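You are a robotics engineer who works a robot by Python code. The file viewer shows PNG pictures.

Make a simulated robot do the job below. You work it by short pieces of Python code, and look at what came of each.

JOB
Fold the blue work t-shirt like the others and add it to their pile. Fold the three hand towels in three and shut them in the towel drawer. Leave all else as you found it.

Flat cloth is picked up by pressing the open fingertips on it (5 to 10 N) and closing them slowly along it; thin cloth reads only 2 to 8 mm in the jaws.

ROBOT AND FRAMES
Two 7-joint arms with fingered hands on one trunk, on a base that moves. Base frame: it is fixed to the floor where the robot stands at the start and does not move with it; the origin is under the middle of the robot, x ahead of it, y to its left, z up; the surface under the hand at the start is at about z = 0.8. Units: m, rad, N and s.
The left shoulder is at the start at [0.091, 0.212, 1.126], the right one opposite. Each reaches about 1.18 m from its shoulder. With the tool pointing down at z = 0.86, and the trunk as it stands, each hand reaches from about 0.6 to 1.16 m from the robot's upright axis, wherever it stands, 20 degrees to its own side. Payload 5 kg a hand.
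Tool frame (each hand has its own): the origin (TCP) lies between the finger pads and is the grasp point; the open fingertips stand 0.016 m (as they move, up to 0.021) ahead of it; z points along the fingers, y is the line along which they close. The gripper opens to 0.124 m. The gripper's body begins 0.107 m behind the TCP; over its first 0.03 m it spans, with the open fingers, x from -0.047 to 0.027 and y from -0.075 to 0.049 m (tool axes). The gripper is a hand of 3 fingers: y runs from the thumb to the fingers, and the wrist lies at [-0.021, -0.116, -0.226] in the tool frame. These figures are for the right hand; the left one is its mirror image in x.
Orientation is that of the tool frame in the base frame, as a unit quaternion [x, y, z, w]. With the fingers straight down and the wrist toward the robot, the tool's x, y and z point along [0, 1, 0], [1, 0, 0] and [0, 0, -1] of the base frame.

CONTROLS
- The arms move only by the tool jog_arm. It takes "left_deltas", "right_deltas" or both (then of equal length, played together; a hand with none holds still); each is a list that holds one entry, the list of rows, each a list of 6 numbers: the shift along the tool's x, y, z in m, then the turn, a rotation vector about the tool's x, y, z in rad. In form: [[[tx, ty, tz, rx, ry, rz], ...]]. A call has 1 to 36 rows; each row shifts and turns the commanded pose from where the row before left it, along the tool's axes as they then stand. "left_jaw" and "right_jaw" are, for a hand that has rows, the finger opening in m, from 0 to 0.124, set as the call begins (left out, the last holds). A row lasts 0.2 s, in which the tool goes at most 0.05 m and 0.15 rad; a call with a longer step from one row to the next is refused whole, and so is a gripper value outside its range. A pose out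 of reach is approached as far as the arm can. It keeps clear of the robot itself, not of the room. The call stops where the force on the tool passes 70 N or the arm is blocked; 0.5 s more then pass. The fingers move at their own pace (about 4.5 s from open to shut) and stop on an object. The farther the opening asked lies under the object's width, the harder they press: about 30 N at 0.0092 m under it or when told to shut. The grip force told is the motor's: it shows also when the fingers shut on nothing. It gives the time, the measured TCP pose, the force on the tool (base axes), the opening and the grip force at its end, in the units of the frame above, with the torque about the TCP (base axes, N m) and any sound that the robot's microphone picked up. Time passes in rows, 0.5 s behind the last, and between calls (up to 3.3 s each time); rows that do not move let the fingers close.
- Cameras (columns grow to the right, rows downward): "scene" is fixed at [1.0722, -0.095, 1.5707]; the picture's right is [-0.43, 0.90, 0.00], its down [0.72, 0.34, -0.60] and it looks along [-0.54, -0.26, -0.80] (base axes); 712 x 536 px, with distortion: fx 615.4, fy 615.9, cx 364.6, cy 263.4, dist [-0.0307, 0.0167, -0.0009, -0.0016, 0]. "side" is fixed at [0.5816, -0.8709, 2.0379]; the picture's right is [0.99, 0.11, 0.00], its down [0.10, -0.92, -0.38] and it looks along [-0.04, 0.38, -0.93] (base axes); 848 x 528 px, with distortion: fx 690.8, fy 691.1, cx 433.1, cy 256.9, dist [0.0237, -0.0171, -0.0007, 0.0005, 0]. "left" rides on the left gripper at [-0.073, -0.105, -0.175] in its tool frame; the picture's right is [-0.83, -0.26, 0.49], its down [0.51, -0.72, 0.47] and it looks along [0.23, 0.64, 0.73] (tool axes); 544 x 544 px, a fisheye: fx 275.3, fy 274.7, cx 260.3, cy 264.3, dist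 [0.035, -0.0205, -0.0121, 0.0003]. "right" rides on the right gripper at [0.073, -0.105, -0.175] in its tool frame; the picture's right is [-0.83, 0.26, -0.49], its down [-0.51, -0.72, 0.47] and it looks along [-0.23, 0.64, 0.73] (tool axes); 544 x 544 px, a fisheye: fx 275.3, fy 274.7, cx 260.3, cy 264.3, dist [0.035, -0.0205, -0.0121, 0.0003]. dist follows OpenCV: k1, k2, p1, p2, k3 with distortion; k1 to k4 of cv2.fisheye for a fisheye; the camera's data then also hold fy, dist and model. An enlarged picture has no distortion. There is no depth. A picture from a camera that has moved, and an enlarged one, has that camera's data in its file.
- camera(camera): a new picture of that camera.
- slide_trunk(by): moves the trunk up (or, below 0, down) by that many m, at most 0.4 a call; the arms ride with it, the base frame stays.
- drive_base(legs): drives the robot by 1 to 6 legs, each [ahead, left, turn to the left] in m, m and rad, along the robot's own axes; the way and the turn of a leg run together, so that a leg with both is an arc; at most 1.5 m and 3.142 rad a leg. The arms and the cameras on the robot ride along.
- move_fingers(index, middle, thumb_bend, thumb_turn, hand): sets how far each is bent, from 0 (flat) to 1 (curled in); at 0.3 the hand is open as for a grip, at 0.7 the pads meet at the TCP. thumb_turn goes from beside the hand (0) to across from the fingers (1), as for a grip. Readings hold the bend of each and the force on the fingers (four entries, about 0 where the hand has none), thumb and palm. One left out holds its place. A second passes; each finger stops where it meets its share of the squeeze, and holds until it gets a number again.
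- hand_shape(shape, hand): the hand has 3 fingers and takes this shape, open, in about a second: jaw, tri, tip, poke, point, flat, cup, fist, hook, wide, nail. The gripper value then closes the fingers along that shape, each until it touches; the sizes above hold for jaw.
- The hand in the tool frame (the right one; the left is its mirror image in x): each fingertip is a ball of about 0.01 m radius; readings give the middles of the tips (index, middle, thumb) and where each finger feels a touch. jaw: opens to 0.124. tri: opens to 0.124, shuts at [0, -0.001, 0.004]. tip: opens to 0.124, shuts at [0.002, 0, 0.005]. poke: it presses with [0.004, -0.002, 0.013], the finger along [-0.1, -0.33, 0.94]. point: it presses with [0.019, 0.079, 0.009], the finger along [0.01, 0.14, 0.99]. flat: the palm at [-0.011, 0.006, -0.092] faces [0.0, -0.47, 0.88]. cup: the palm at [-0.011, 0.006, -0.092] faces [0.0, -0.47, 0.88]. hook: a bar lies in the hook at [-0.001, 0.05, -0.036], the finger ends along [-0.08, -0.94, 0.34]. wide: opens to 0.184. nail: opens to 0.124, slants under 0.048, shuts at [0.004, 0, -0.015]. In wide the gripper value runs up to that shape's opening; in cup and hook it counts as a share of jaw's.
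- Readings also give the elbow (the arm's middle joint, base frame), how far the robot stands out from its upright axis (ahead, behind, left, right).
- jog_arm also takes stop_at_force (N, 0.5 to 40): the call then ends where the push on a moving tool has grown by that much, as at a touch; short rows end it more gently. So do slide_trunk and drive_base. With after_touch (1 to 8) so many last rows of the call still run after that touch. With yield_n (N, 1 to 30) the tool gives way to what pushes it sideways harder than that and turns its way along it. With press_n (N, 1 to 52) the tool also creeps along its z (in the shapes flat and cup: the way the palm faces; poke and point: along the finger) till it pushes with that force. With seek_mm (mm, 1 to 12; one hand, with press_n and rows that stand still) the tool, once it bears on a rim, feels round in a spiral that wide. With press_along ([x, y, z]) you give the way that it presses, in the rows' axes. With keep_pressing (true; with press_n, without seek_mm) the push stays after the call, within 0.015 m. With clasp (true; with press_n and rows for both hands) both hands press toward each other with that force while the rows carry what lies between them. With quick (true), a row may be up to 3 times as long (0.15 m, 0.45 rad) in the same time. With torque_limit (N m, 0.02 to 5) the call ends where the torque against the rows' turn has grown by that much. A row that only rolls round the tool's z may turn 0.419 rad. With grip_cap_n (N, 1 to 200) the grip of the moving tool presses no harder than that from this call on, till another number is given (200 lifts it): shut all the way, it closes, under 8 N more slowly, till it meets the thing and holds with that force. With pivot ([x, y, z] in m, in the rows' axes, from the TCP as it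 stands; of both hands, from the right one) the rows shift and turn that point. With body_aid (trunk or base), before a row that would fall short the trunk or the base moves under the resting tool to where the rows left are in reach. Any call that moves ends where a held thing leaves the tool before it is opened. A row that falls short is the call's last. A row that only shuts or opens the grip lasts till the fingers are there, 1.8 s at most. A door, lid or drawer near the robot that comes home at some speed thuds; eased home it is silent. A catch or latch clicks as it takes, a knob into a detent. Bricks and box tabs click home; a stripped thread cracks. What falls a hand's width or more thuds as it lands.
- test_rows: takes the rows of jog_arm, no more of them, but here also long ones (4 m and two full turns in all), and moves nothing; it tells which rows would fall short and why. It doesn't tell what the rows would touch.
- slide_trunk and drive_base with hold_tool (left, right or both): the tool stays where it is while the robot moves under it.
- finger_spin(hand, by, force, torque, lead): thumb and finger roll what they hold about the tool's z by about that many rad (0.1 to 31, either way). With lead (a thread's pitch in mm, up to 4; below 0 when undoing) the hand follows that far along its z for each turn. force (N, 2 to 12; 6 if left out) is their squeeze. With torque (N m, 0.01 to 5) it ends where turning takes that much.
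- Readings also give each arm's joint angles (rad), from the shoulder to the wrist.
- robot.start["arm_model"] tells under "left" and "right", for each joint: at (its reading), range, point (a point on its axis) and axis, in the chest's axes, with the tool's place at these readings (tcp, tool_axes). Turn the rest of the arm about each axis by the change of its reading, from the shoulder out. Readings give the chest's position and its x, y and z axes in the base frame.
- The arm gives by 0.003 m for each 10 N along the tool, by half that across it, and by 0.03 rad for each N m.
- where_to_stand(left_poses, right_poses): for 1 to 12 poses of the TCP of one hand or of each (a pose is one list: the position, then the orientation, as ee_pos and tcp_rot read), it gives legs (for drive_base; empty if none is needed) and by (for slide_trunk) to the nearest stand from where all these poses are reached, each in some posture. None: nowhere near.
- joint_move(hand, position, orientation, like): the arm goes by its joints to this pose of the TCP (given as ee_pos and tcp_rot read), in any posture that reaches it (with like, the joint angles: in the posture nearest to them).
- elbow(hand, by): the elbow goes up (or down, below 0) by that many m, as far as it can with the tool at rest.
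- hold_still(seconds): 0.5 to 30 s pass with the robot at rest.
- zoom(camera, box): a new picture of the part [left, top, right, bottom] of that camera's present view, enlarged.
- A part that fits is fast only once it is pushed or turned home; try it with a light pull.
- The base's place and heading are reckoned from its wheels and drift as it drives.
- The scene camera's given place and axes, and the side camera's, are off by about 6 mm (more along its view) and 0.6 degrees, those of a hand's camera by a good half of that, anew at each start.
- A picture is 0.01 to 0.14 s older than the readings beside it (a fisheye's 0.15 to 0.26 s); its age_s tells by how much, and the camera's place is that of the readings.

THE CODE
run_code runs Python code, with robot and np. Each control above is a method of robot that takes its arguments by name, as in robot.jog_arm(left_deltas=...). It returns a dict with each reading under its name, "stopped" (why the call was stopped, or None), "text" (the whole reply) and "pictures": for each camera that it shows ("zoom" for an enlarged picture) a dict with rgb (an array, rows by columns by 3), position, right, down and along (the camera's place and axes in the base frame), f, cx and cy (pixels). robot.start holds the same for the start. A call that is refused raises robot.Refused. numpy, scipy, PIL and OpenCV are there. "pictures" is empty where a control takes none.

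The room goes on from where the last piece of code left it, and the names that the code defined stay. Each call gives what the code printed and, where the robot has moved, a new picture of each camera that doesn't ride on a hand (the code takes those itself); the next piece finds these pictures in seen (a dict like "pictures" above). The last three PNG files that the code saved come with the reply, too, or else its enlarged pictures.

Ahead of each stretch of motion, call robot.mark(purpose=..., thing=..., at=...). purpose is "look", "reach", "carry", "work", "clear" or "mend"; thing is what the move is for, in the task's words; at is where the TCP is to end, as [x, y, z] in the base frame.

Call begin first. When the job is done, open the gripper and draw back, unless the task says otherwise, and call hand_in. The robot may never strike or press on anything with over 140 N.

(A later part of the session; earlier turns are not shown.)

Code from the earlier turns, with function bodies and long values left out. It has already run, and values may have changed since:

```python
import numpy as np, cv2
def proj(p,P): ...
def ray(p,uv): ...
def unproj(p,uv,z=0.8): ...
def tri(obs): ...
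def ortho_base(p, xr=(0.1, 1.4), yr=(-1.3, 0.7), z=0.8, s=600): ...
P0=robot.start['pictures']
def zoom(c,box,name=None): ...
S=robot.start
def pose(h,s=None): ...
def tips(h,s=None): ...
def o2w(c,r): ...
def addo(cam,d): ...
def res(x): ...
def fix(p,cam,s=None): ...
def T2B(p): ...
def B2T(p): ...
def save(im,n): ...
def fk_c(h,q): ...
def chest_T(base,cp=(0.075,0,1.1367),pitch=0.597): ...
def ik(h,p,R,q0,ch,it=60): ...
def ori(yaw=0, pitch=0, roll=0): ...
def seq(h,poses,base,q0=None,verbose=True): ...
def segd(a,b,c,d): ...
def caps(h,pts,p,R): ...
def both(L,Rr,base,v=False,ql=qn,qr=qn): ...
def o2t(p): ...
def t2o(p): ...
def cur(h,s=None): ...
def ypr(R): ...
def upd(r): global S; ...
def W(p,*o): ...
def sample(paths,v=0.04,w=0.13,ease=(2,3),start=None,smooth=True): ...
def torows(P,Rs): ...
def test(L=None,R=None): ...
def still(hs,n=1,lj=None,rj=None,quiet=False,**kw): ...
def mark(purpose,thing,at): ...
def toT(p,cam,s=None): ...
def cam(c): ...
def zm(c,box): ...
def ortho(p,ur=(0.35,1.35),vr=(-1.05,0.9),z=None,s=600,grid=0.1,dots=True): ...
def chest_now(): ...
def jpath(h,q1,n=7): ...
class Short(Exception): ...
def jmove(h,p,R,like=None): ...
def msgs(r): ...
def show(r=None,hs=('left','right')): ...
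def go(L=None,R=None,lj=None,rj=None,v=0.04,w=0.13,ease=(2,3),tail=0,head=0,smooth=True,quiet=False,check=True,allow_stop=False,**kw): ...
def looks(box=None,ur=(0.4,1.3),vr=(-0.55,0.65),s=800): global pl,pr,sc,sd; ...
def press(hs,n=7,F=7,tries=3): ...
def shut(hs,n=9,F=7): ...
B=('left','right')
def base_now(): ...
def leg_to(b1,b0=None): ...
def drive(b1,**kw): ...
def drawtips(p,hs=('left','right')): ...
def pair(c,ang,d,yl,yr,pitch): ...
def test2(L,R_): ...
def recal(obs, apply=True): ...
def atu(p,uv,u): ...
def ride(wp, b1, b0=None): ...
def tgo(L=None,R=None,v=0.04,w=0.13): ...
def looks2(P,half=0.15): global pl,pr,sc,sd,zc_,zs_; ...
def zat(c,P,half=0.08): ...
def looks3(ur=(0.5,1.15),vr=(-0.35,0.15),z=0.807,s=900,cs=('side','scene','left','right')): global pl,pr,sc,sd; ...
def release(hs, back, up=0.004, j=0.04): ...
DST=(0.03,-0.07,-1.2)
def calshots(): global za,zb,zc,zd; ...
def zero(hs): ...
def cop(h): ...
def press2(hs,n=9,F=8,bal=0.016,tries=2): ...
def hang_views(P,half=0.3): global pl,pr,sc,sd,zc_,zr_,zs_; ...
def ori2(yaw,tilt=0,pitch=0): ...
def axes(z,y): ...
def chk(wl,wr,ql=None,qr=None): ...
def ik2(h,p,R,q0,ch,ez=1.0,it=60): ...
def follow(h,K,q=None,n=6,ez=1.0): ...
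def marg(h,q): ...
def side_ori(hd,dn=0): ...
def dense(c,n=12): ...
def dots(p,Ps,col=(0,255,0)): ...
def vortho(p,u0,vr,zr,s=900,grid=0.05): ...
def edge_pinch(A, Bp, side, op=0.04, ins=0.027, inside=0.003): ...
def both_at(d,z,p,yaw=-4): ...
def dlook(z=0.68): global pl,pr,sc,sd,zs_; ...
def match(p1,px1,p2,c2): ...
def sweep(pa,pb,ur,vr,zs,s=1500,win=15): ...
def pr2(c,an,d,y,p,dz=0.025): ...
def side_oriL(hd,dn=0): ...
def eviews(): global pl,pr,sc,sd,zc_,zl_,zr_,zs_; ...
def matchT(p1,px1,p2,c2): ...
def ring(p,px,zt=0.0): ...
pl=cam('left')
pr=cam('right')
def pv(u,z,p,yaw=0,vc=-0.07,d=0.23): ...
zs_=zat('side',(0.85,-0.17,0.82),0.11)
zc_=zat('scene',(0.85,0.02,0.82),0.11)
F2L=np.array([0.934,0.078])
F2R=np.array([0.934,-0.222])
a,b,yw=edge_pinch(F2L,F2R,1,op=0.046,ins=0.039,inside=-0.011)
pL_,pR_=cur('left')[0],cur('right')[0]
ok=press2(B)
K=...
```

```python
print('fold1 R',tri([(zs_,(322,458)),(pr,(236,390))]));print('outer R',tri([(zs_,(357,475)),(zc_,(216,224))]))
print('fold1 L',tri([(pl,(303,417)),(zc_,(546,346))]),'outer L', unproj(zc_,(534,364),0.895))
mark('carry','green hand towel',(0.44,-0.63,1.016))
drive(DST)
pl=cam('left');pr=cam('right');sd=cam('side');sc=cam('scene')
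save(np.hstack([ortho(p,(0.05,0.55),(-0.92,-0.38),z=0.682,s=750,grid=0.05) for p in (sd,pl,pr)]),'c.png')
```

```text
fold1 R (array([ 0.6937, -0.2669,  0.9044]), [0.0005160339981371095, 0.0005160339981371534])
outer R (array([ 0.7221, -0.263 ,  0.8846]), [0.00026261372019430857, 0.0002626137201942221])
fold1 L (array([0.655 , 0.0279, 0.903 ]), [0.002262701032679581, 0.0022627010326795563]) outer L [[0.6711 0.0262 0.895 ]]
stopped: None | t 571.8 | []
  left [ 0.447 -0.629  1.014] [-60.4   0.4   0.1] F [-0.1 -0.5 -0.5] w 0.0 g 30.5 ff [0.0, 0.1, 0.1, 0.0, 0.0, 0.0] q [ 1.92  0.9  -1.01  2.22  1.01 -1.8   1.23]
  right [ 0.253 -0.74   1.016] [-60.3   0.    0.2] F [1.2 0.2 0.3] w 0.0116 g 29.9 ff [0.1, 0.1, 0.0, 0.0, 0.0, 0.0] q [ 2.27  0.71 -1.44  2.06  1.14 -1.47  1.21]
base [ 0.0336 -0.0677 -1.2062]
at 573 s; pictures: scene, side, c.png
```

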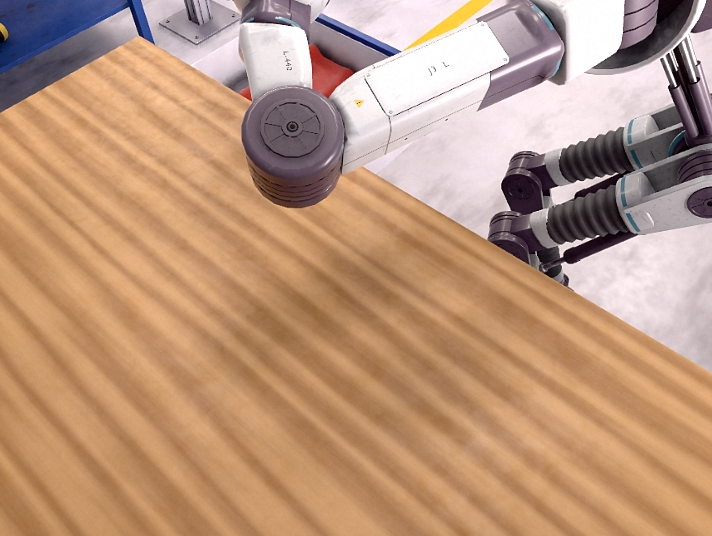

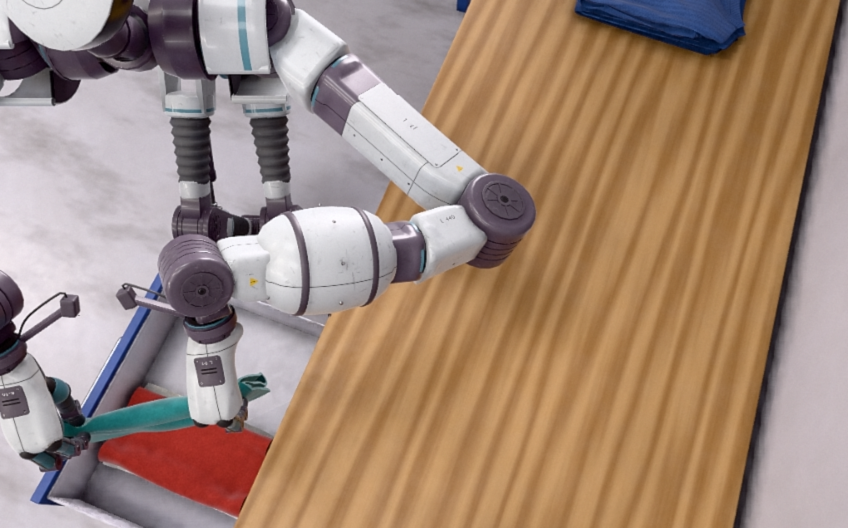

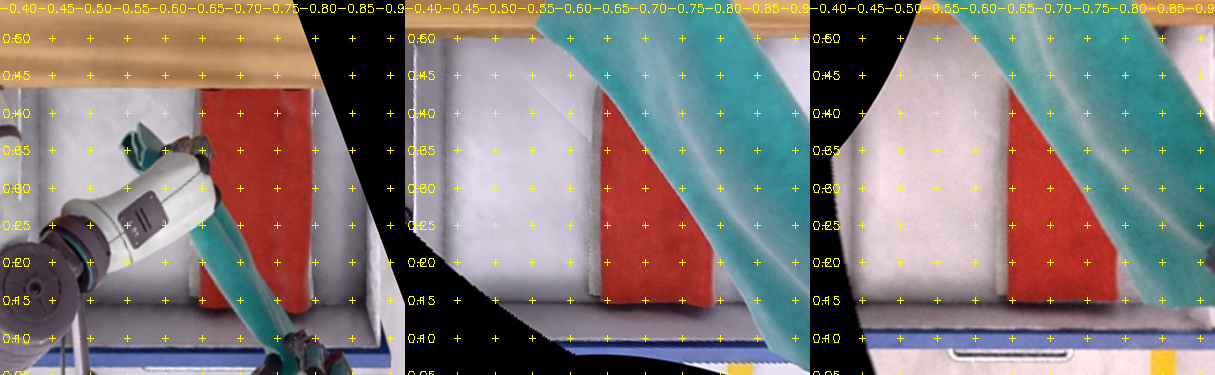

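```python
def pair2(c,an,y,pl_,pr_,d=0.221):
    return pair(c,an,d,y,y,pl_)[0],pair(c,an,d,y,y,pr_)[1]
K=[pair2(*k) for k in [((0.318,-0.655,0.99),10,-80,5,0),((0.299,-0.636,0.915),0,-90,10,-2),((0.298,-0.643,0.835),0,-90,10,-4),((0.298,-0.686,0.79),0,-90,4,-7),((0.298,-0.742,0.75),0,-90,-7,-11),((0.298,-0.766,0.727),0,-90,-14,-14)]]
for k in K[1:]: chk(*k)
mark('carry','green hand towel',K[-1][0][0])
go([k[0] for k in K],[k[1] for k in K],v=0.027)
dlook(0.70)
```

```text
L [ 1.75  1.06 -1.12  2.31  0.86 -1.21  0.89] 0.000 R [ 2.34  0.67 -1.71  2.35  1.1  -1.73  2.02] 0.000 clear 0.036 elbows [ 0.73 -0.16  1.04] [-0.24 -0.69  1.19]
L [ 1.59  1.03 -1.14  2.27  0.69 -1.13  0.89] 0.000 R [ 2.16  0.68 -1.72  2.31  0.94 -1.7   1.99] 0.000 clear 0.040 elbows [ 0.72 -0.16  0.99] [-0.25 -0.69  1.12]
L [ 1.61  0.92 -1.19  2.1   0.75 -1.15  0.82] 0.000 R [ 2.03  0.72 -1.66  2.19  0.88 -1.63  1.85] 0.000 clear 0.035 elbows [ 0.7  -0.21  0.97] [-0.27 -0.68  1.07]
L [ 1.71  0.76 -1.27  1.83  0.92 -1.22  0.7 ] 0.000 R [ 1.92  0.74 -1.58  2.02  0.88 -1.54  1.68] 0.000 clear 0.026 elbows [ 0.67 -0.28  0.97] [-0.27 -0.68  1.04]
L [ 1.76  0.67 -1.32  1.67  1.02 -1.26  0.63] 0.000 R [ 1.88  0.73 -1.55  1.92  0.91 -1.49  1.6 ] 0.000 clear 0.025 elbows [ 0.65 -0.32  0.98] [-0.27 -0.67  1.02]
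rows 18
stopped: None | t 576.9 | []
  left [ 0.408 -0.766  0.727] [-89.9 -13.8   0.1] F [-0.4  0.2 -0.3] w 0.0 g 29.9 ff [0.1, 0.0, 0.1, 0.0, 0.1, 0.1] q [ 1.68  0.65 -1.21  1.67  0.97 -1.31  0.59]
  right [ 0.187 -0.767  0.727] [-90.3 -14.1  -0.1] F [1.5 0.1 0.4] w 0.0105 g 29.5 ff [0.1, 0.0, 0.0, 0.0, 0.0, 0.0] q [ 2.    0.72 -1.7   1.92  0.96 -1.42  1.66]
at 577 s; pictures: scene, side, a.png, b.png, c.png
```

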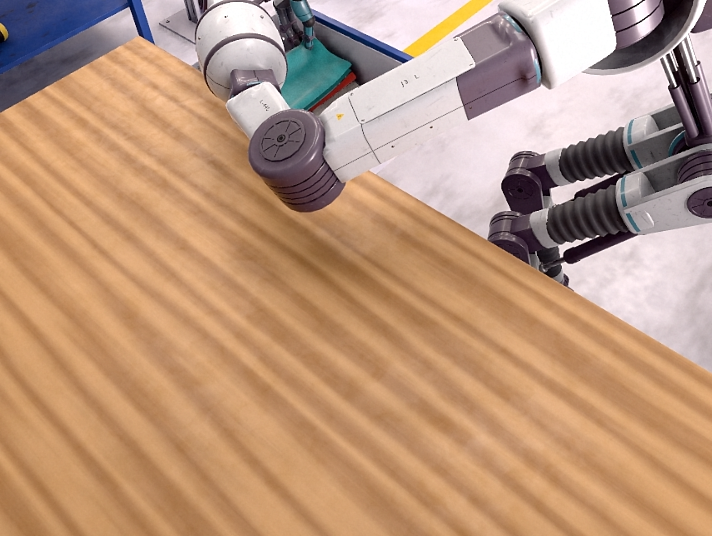

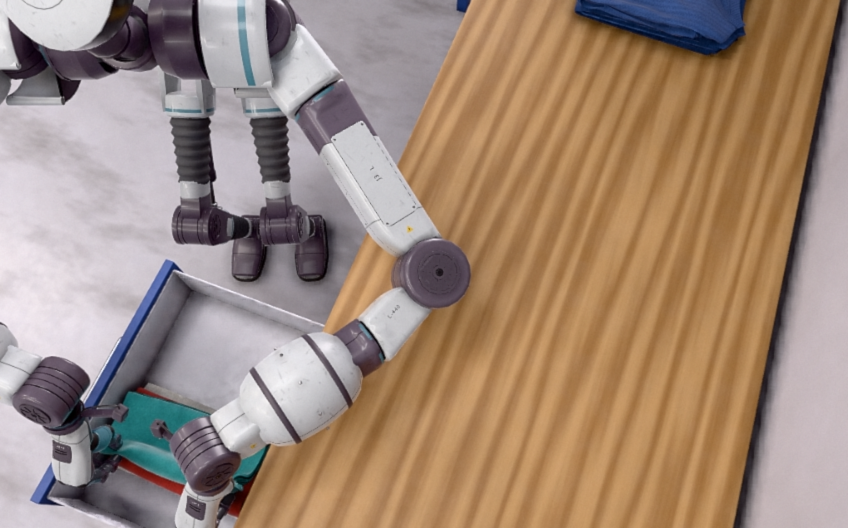

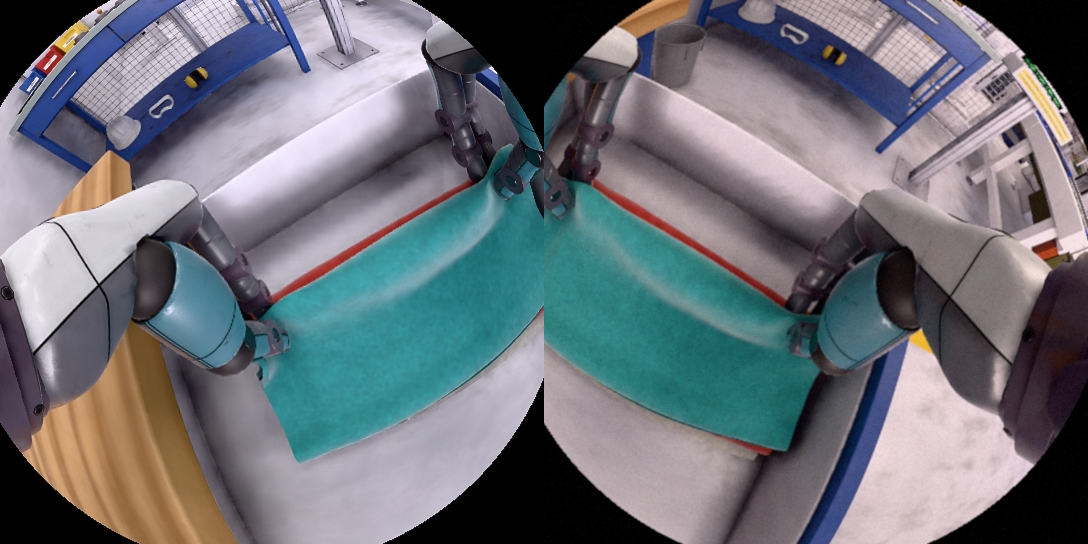

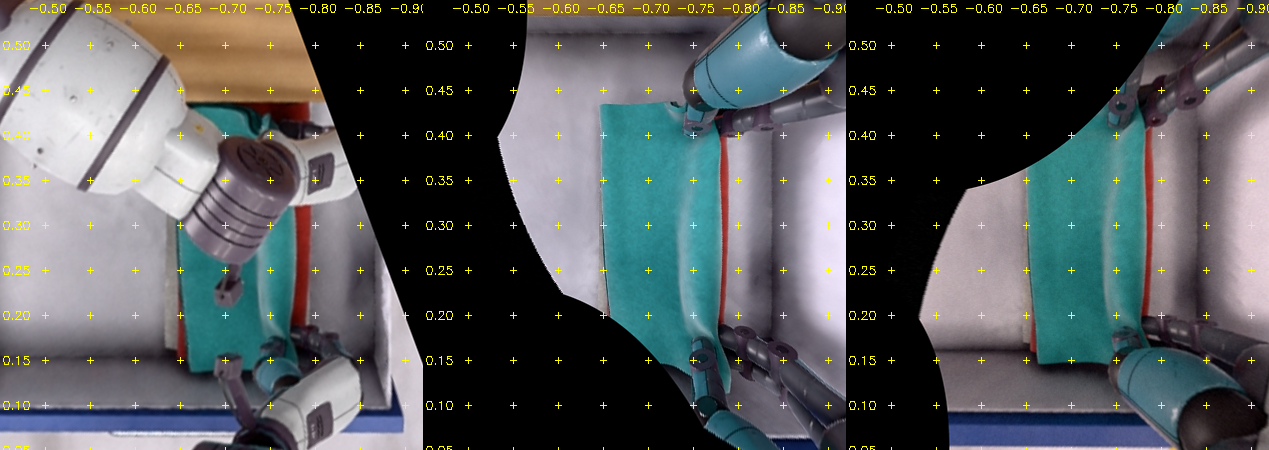

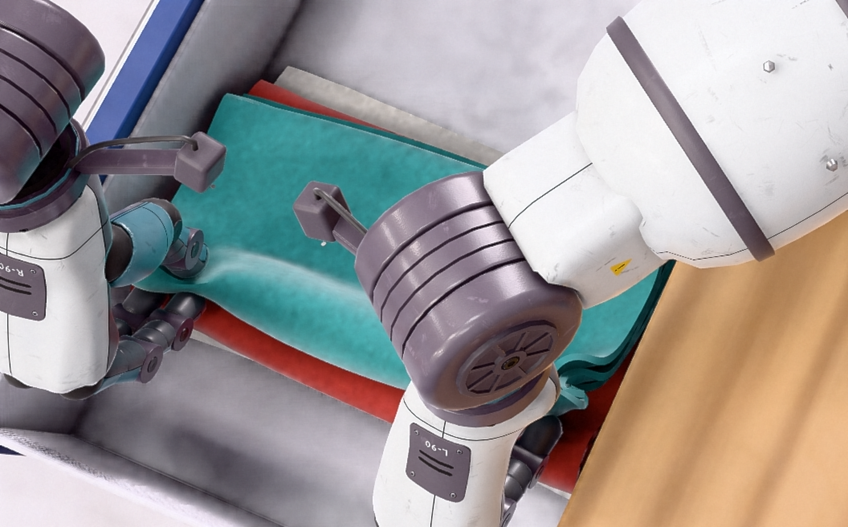

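```python
ch=chest_now()
for yaw,pit,v_ in [(-25,62,-0.79),(-10,62,-0.79),(-35,62,-0.79)]:
    K=[W((0.187,-0.78,0.82),-88,-8),W((0.10,-0.80,0.875),-62,15),W((0.02,-0.795,0.80),yaw-8,48),W((0.04,v_,0.705),yaw,pit),W((0.25,v_,0.705),yaw,pit),W((0.465,v_,0.705),yaw,pit)]
    print(yaw,pit)
    for o in follow('right',K,ez=0,n=4): print('  ',np.round(o[0],2),'%.3f'%o[1],'elb',np.round(o[2][3],2),'wr',np.round(o[2][5],2))
zh=zat('side',(0.08,-0.7,0.72),0.2);save(zh['rgb'],'a.png')
```

```text
-25 62
   [ 2.03  0.75 -1.56  2.    0.94 -1.55  1.59] 0.000 elb [-0.28 -0.68  1.08] wr [ 0.16 -0.7   1.06]
   [ 1.71  1.1  -1.21  2.27  0.59 -1.19  1.12] 0.000 elb [-0.43 -0.59  1.03] wr [ 0.   -0.66  1.06]
   [ 0.49  1.16 -0.26  2.09 -0.48  0.06  1.5 ] 0.000 elb [-0.53 -0.4   0.92] wr [-0.2  -0.68  0.86]
   [ 0.47  0.78 -0.19  1.78 -0.36  0.55  1.1 ] 0.000 elb [-0.44 -0.34  0.78] wr [-0.2  -0.7   0.71]
   [ 0.78  0.58 -0.54  1.74 -0.42  0.26  1.03] 0.000 elb [-0.32 -0.41  0.73] wr [ 0.01 -0.7   0.71]
   [ 1.01  0.25 -0.72  1.49 -0.42  0.13  0.88] 0.000 elb [-0.15 -0.46  0.71] wr [ 0.23 -0.7   0.71]
-10 62
   [ 2.03  0.75 -1.56  2.    0.94 -1.55  1.59] 0.000 elb [-0.28 -0.68  1.08] wr [ 0.16 -0.7   1.06]
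   [ 1.71  1.1  -1.21  2.27  0.59 -1.19  1.12] 0.000 elb [-0.43 -0.59  1.03] wr [ 0.   -0.66  1.06]
   [ 1.02  1.34 -0.87  1.94  0.21  0.39  0.93] 0.000 elb [-0.53 -0.46  1.01] wr [-0.22 -0.74  0.86]
   [ 0.91  1.08 -0.83  1.62  0.17  0.81  0.79] 0.000 elb [-0.48 -0.47  0.9 ] wr [-0.21 -0.77  0.71]
   [ 1.09  0.77 -0.93  1.6   0.02  0.52  0.84] 0.000 elb [-0.35 -0.52  0.82] wr [-0.   -0.77  0.71]
   [ 1.25  0.39 -1.02  1.35 -0.07  0.38  0.83] 0.000 elb [-0.17 -0.56  0.78] wr [ 0.21 -0.77  0.71]
-35 62
   [ 2.03  0.75 -1.56  2.    0.94 -1.55  1.59] 0.000 elb [-0.28 -0.68  1.08] wr [ 0.16 -0.7   1.06]
   [ 1.71  1.1  -1.21  2.27  0.59 -1.19  1.12] 0.000 elb [-0.43 -0.59  1.03] wr [ 0.   -0.66  1.06]
   [ 0.51  1.2  -0.35  2.17 -0.71 -0.23  1.75] 0.000 elb [-0.54 -0.4   0.94] wr [-0.17 -0.64  0.86]
   [ 0.38  0.62 -0.06  1.87 -0.57  0.4   1.19] 0.000 elb [-0.41 -0.28  0.74] wr [-0.18 -0.66  0.71]
   [ 0.67  0.47 -0.44  1.81 -0.58  0.11  1.05] 0.000 elb [-0.3  -0.36  0.7 ] wr [ 0.03 -0.66  0.71]
   [ 0.89  0.12 -0.58  1.54 -0.61  0.02  0.87] 0.000 elb [-0.11 -0.4   0.68] wr [ 0.25 -0.66  0.71]
at 577 s; pictures: a.png
```

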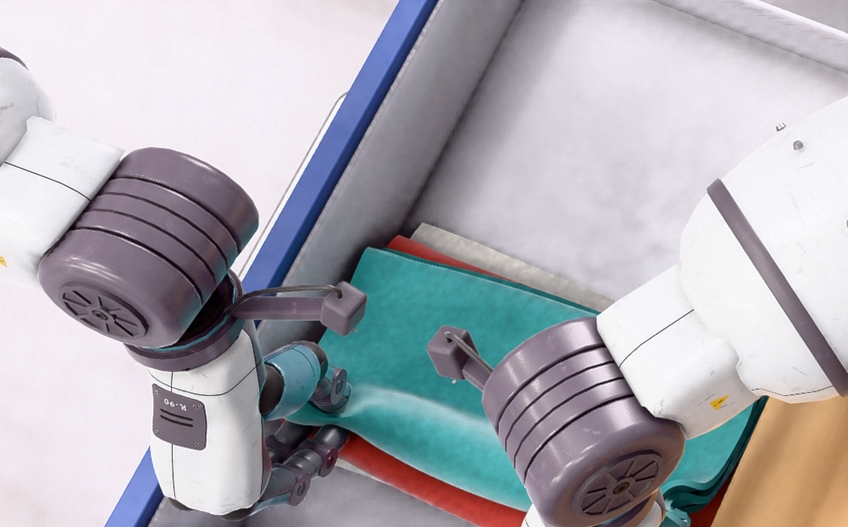

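```python
mark('clear','green hand towel',(0.408,-0.775,0.82))
release(B,(0,-0.008,0),0.010,0.042)
KR=[W((0.187,-0.778,0.80),-89,-10),W((0.115,-0.80,0.875),-62,14),W((0.025,-0.80,0.81),-22,42),W((0.055,-0.795,0.69),-10,55)]
KL=[W((0.408,-0.777,0.80),-90,-11),W((0.412,-0.765,0.885),-88,-6),W((0.425,-0.745,0.93),-85,-2),W((0.435,-0.735,0.945),-83,0)]
print(tgo(KL,KR,v=0.035,w=0.12))
mark('reach','towel drawer',KR[-1][0])
go(KL,KR,v=0.035,w=0.12)
print('elbow',o2t(np.array(S['right_elbow'])))
dlook(0.70)
```

```text
(21, ['every row is in reach'])
rows 21
stopped: None | t 585.3 | []
  left [ 0.435 -0.736  0.946] [-83.1  -0.6  -0.3] F [ 0.5 -0.2 -0.1] w 0.0421 g 0.0 ff [0.1, 0.0, 0.0, 0.0, 0.0, 0.0] q [ 1.84  0.81 -1.06  1.96  1.   -1.45  0.78]
  right [ 0.055 -0.794  0.69 ] [-10.   55.1  -0.2] F [-0.1 -1.   0.6] w 0.0446 g 0.1 ff [0.0, 0.1, 0.1, 0.0, 0.0, 0.1] q [ 0.85  1.03 -0.7   1.65 -0.11  0.68  1.01]
elbow [-0.4705 -0.4578  0.8779]
at 585 s; pictures: scene, side, a.png, b.png, c.png
```

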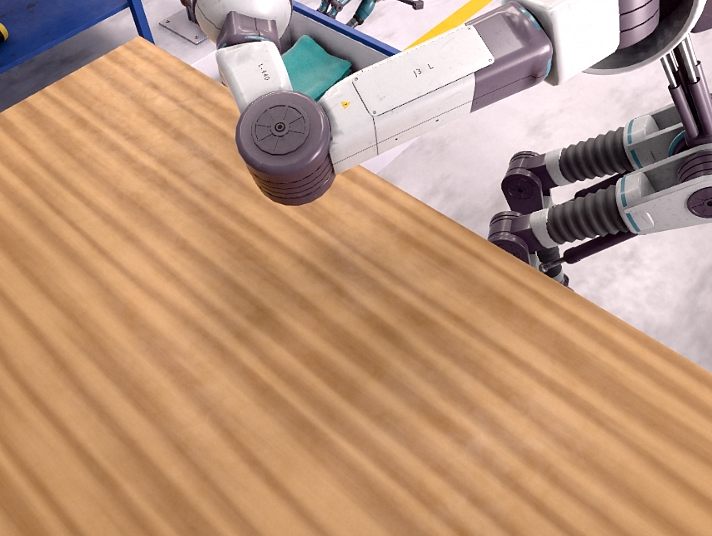

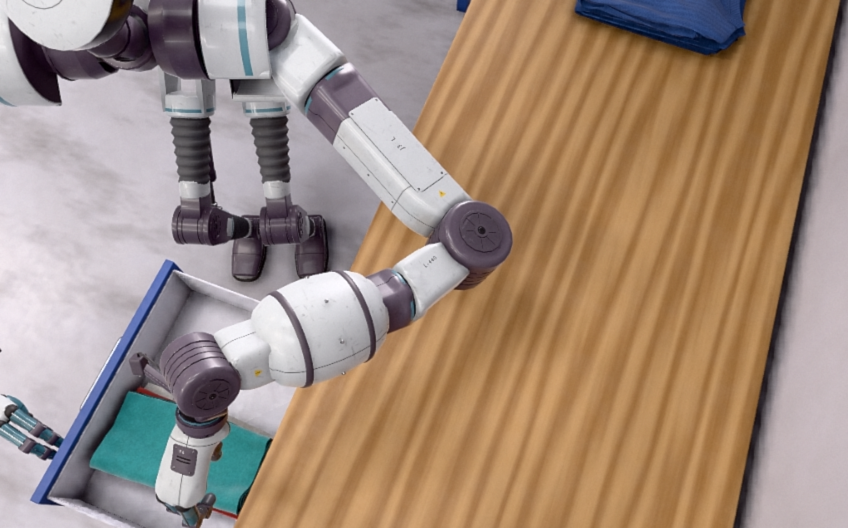

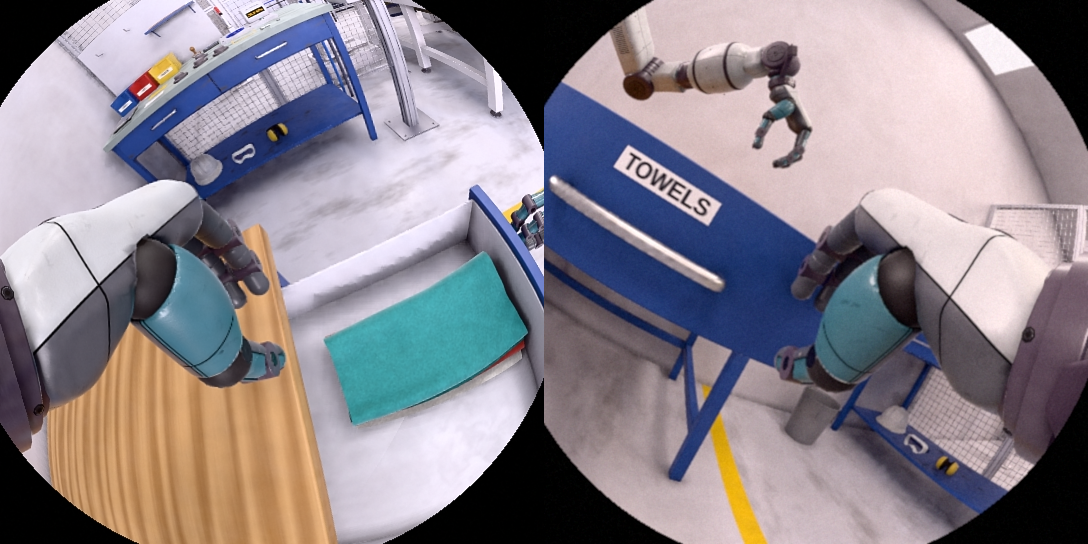

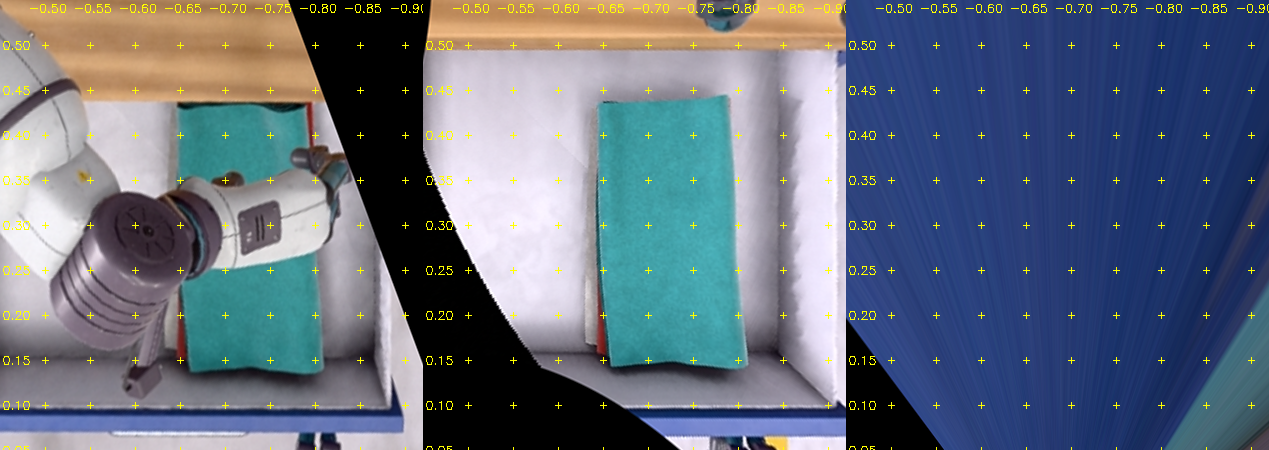

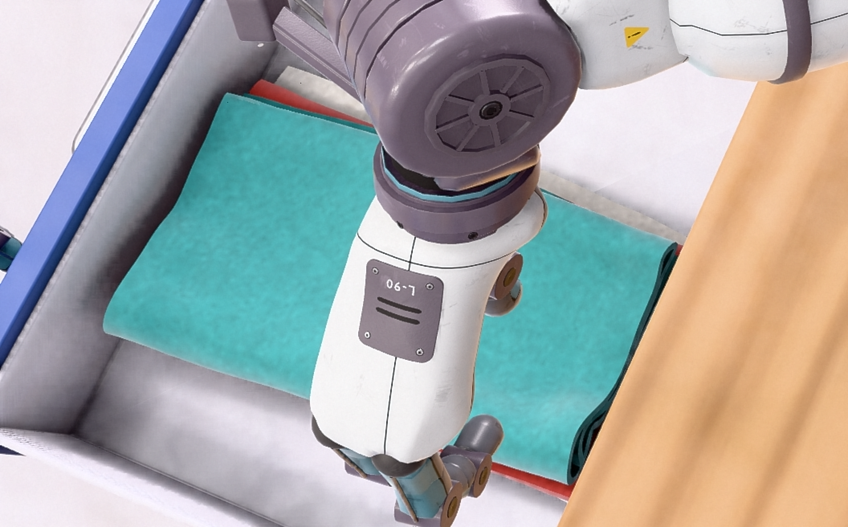

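```python
print('stack top',[np.round(tri([(pl,a_),(zs_,b_)])[0],3) for a_,b_ in [((484,252),(104,328)),((324,340),(567,485)),((527,333),(225,94))]])
mark('work','towel drawer',(0.456,-0.795,0.69))
go(None,[W((0.42,-0.795,0.69),-10,55)],v=0.016,ease=(7,4))
print('elbow',o2t(np.array(S['right_elbow'])))
pr=cam('right');pl=cam('left');save(np.hstack([pl['rgb'],pr['rgb']]),'a.png')
```

```text
stack top [array([ 0.142, -0.808,  0.699]), array([ 0.439, -0.786,  0.712]), array([ 0.097, -0.66 ,  0.609])]
rows 29
stopped: None | t 591.6 | []
  right [ 0.419 -0.795  0.691] [-10.4  55.1   0.4] F [-2.9 -0.1  0.2] w 0.044 g 0.1 ff [2.9, 0.0, 0.0, 0.1, 0.1, 0.1] q [ 1.26  0.49 -1.04  1.44 -0.29  0.3   1.1 ]
elbow [-0.2159 -0.5632  0.795 ]
at 592 s; pictures: scene, side, a.png
```

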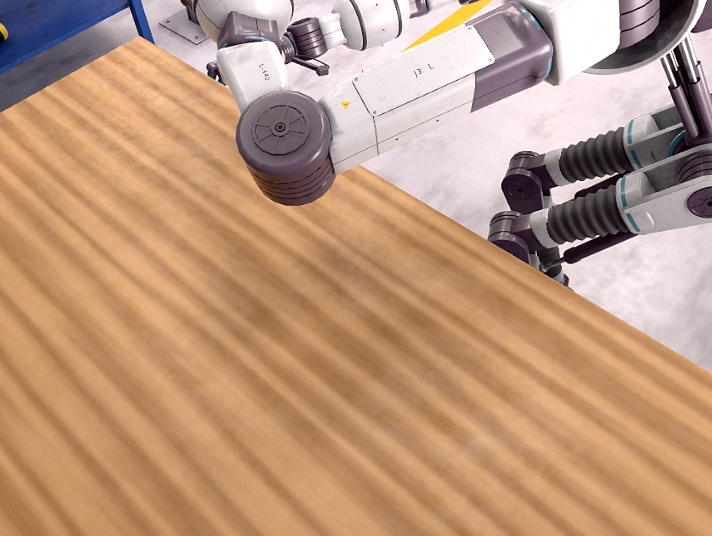

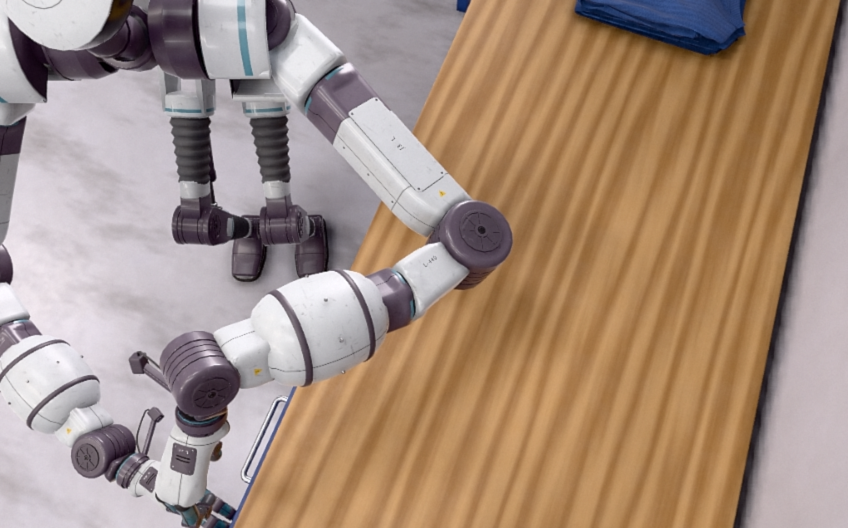

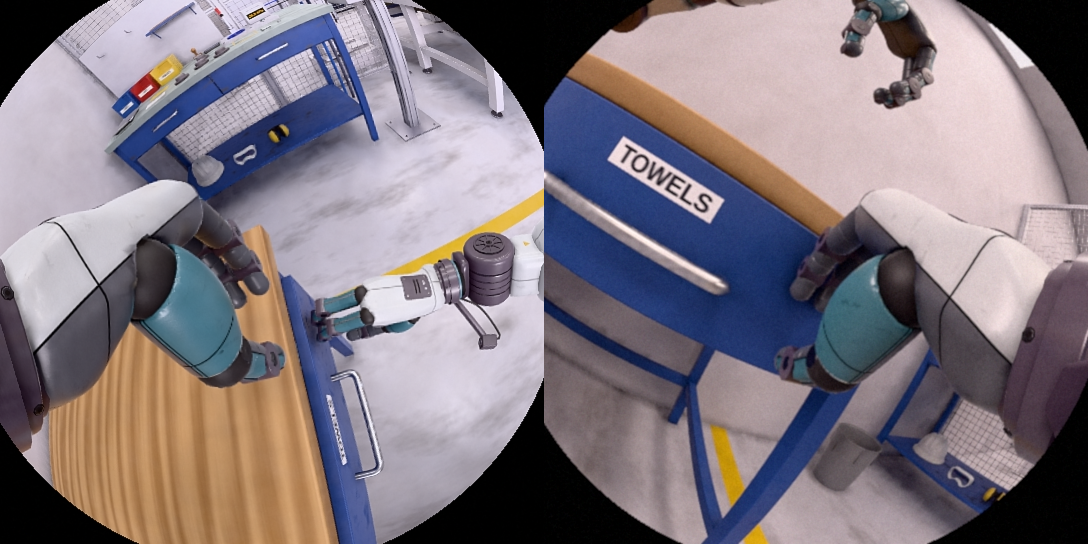

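```python
r=go(None,[W((0.47,-0.795,0.69),-10,55)],v=0.0035,ease=(0,0),stop_at_force=7,allow_stop=True)
print(r['text'][:400])
pr=cam('right');pl=cam('left');save(np.hstack([pl['rgb'],pr['rgb']]),'a.png')
print(np.round(o2t(tips('right')),3))
```

```text
rows 15
stopped: stopped in row 12 (right hand): the force on the tool changed by as much as was asked; the commanded pose now lies on the row's line, as far along as the tool got | t 594.5 | ['heard: thud', "stopped in row 12 (right hand): the force on the tool changed by as much as was asked; the commanded pose now lies on the row's line, as far along as the tool got"]
  right [ 0.45  -0.795  0.69 ] [-10.6  55.1   0.6] F [-5.8 -1.6  0.2] w 0.0429 g 0.1 ff [5.8, 0.1, 0.0, 0.0, 0.0, 0.0] q [ 1.28  0.43 -1.05  1.39 -0.3   0.29  1.09]
clock: 594.5
left_ee_pos: [0.2384, -0.8252, 0.9455]
left_tcp_rot: [0.998, -0.061, 0.0, -0.001]
left_force: [0.6, -0.3, -0.1]
left_wrist_torque: [0.04, 0.11, -0.07]
left_grip_width: 0.0421
left_grasp_force: 0.1
left_shape: jaw
left_bend: [0.56, 0.56, 0.56, 1.0]
left_finger forces: [0.1, 0.1, 0.0, 0.0, 0.0, 0.0]
left_fingertips: [[-0.0079, 0.0312, 0.0048], [0.016, 0.0309, 0.0053], [-0.0005, -0.0314,
[[ 0.473 -0.791  0.711]
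 [ 0.469 -0.816  0.713]
 [ 0.435 -0.793  0.663]]
at 595 s; pictures: scene, side, a.png
```

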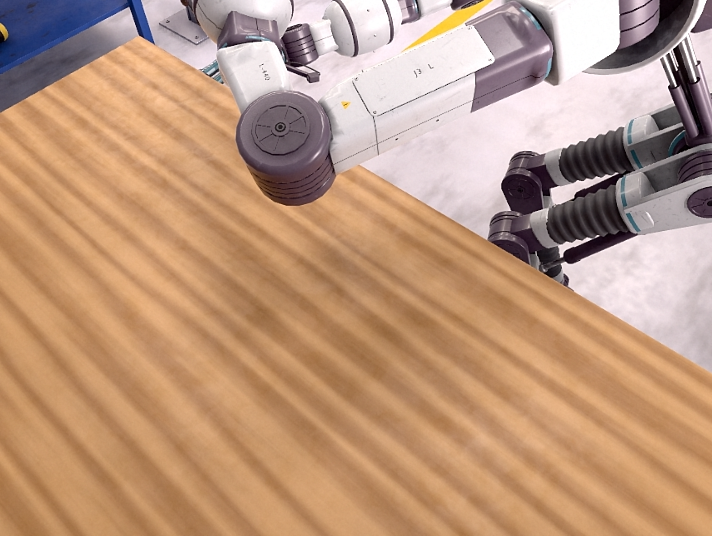

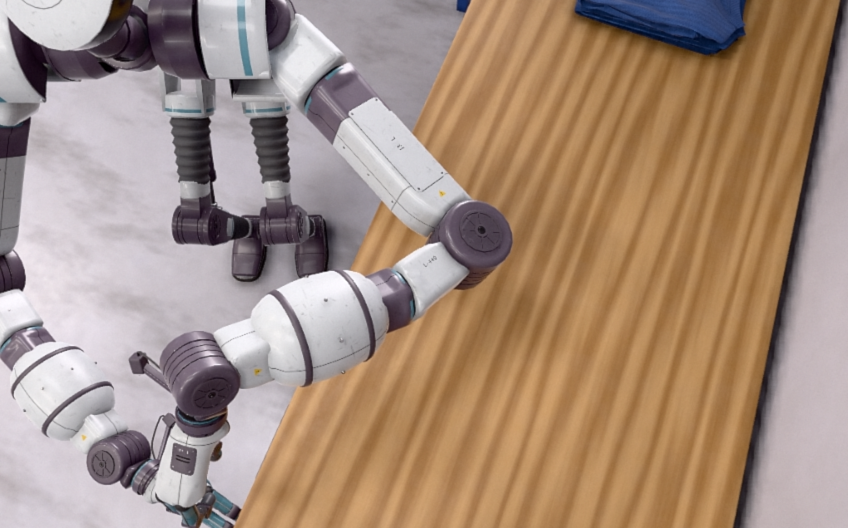

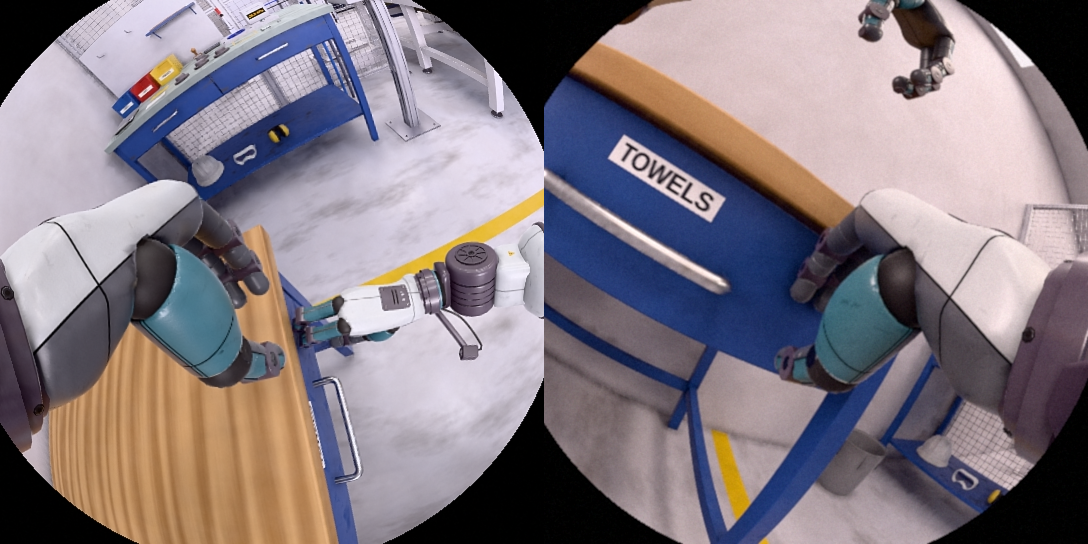

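```python
KR=[W((0.38,-0.79,0.695),-10,55),W((0.22,-0.77,0.76),-12,50)];KL=[W((0.435,-0.715,0.965),-80,0),W((0.43,-0.66,1.01),-72,2)]
mark('clear','towel drawer',KR[-1][0])
go(KL,KR,lj=0.09,rj=0.09,v=0.025)
pl=cam('left');pr=cam('right');sd=cam('side');sc=cam('scene')
save(np.hstack([pl['rgb'],pr['rgb']]),'a.png')
save(np.hstack([P0['side']['rgb'],sd['rgb']]),'b.png')
zsh=zat('side',(0.86,0.5,0.83),0.2);zdr=zat('right',(0.46,-0.65,0.70),0.25);save(np.hstack([cv2.resize(zsh['rgb'],(875,544)),zdr['rgb']]),'c.png')
```

```text
rows 13
stopped: None | t 597.5 | []
  left [ 0.429 -0.66   1.01 ] [-72.1   2.2  -0.2] F [ 0.4 -0.3 -0.2] w 0.0899 g 0.0 ff [0.0, 0.1, 0.0, 0.1, 0.0, 0.0] q [ 1.9   0.88 -1.    2.17  1.   -1.65  1.05]
  right [ 0.222 -0.769  0.761] [-11.7  49.7  -0.3] F [ 0.1 -0.6  0.6] w 0.0883 g 0.0 ff [0.0, 0.0, 0.0, 0.1, 0.0, 0.0] q [ 1.23  0.96 -1.04  1.86 -0.21  0.21  1.2 ]
at 598 s; pictures: scene, side, a.png, b.png, c.png
```

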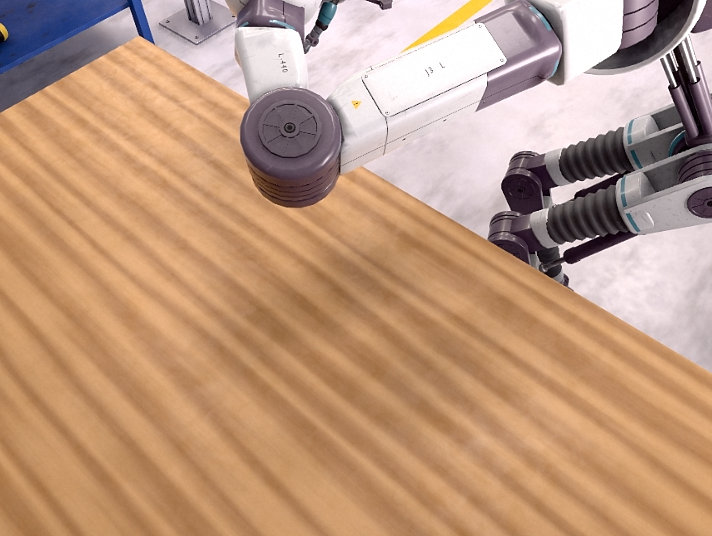

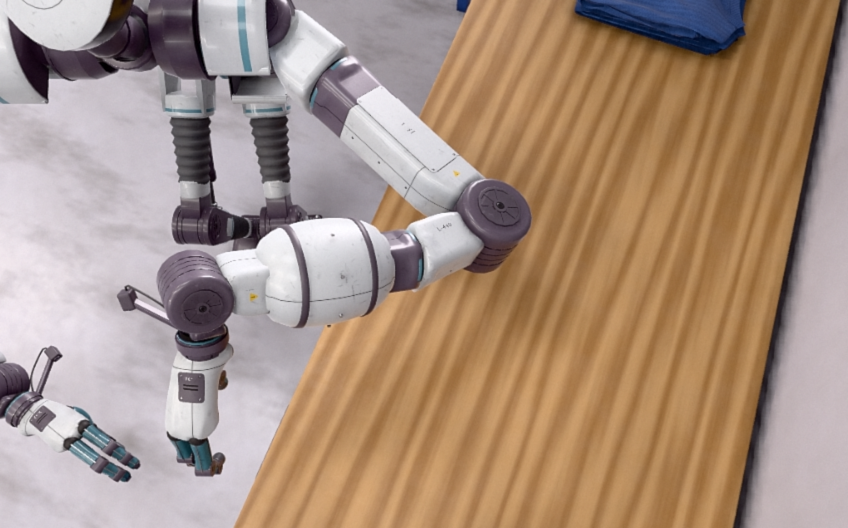

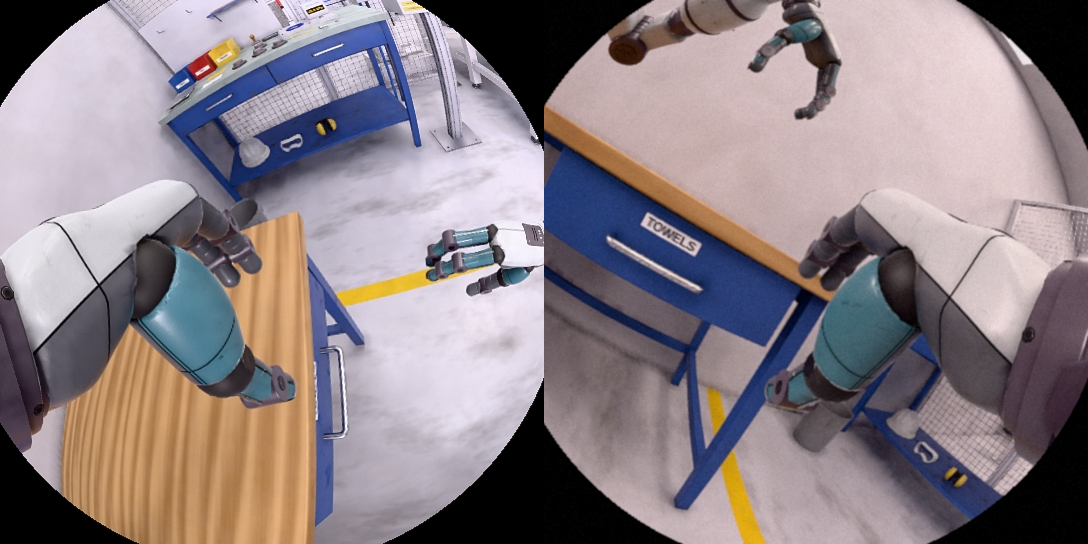

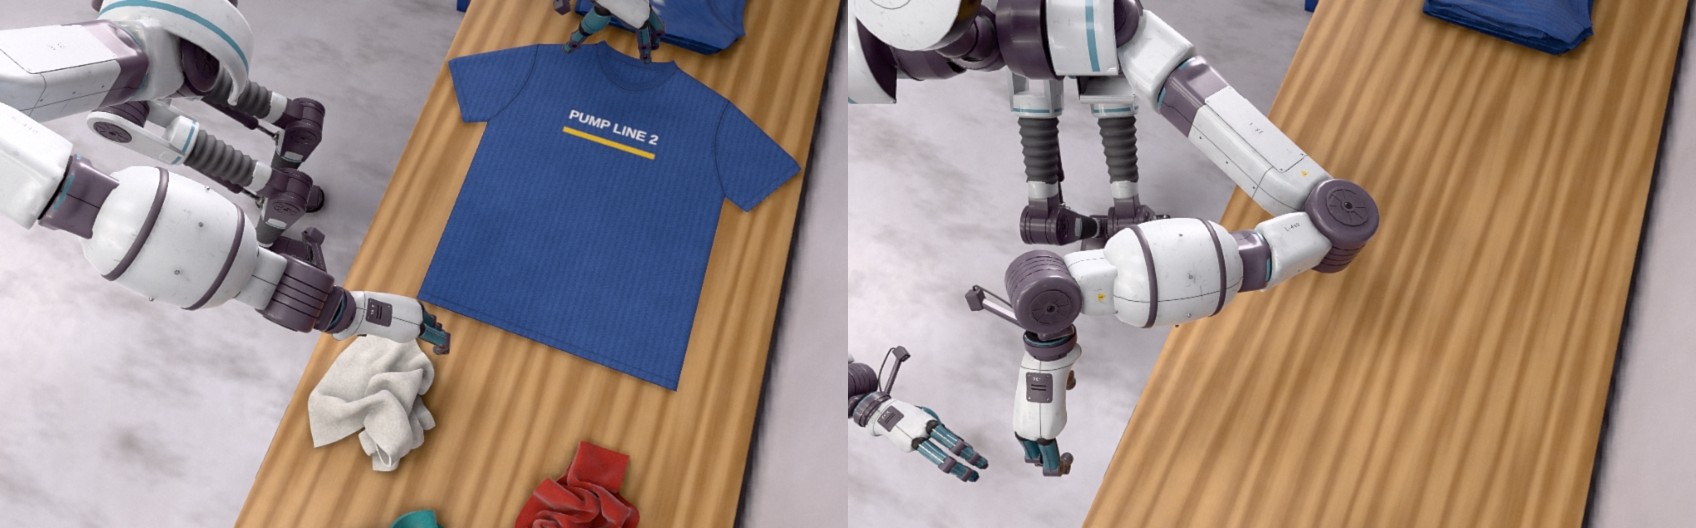

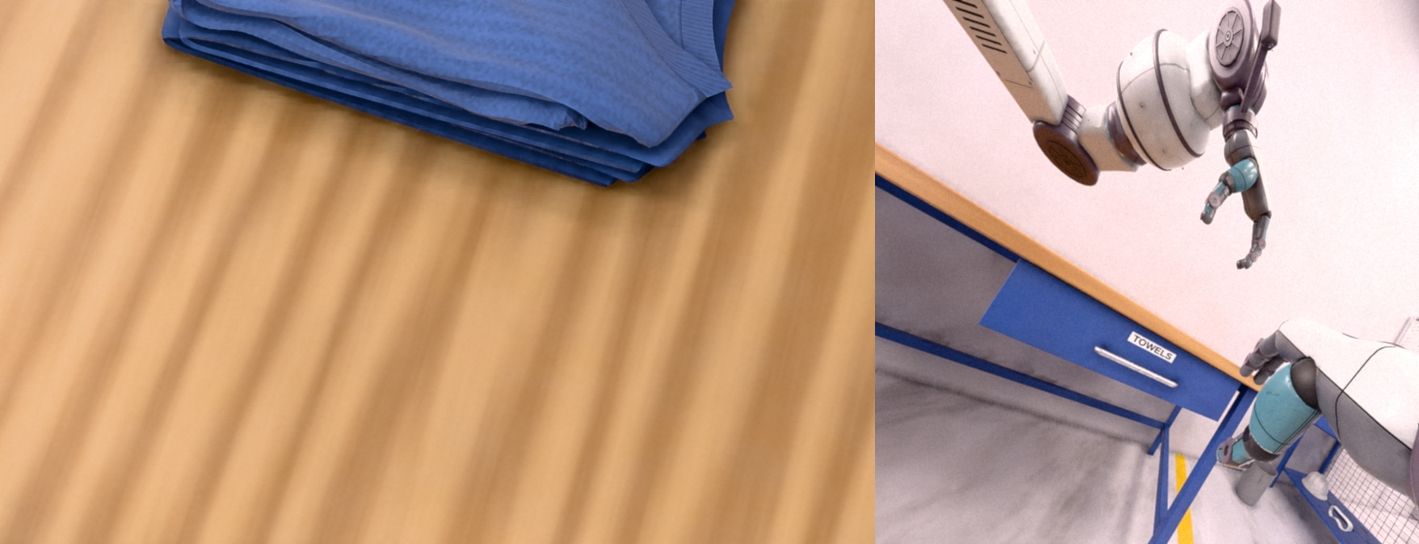

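Request:
hand_in()

```text
Handed in.
```

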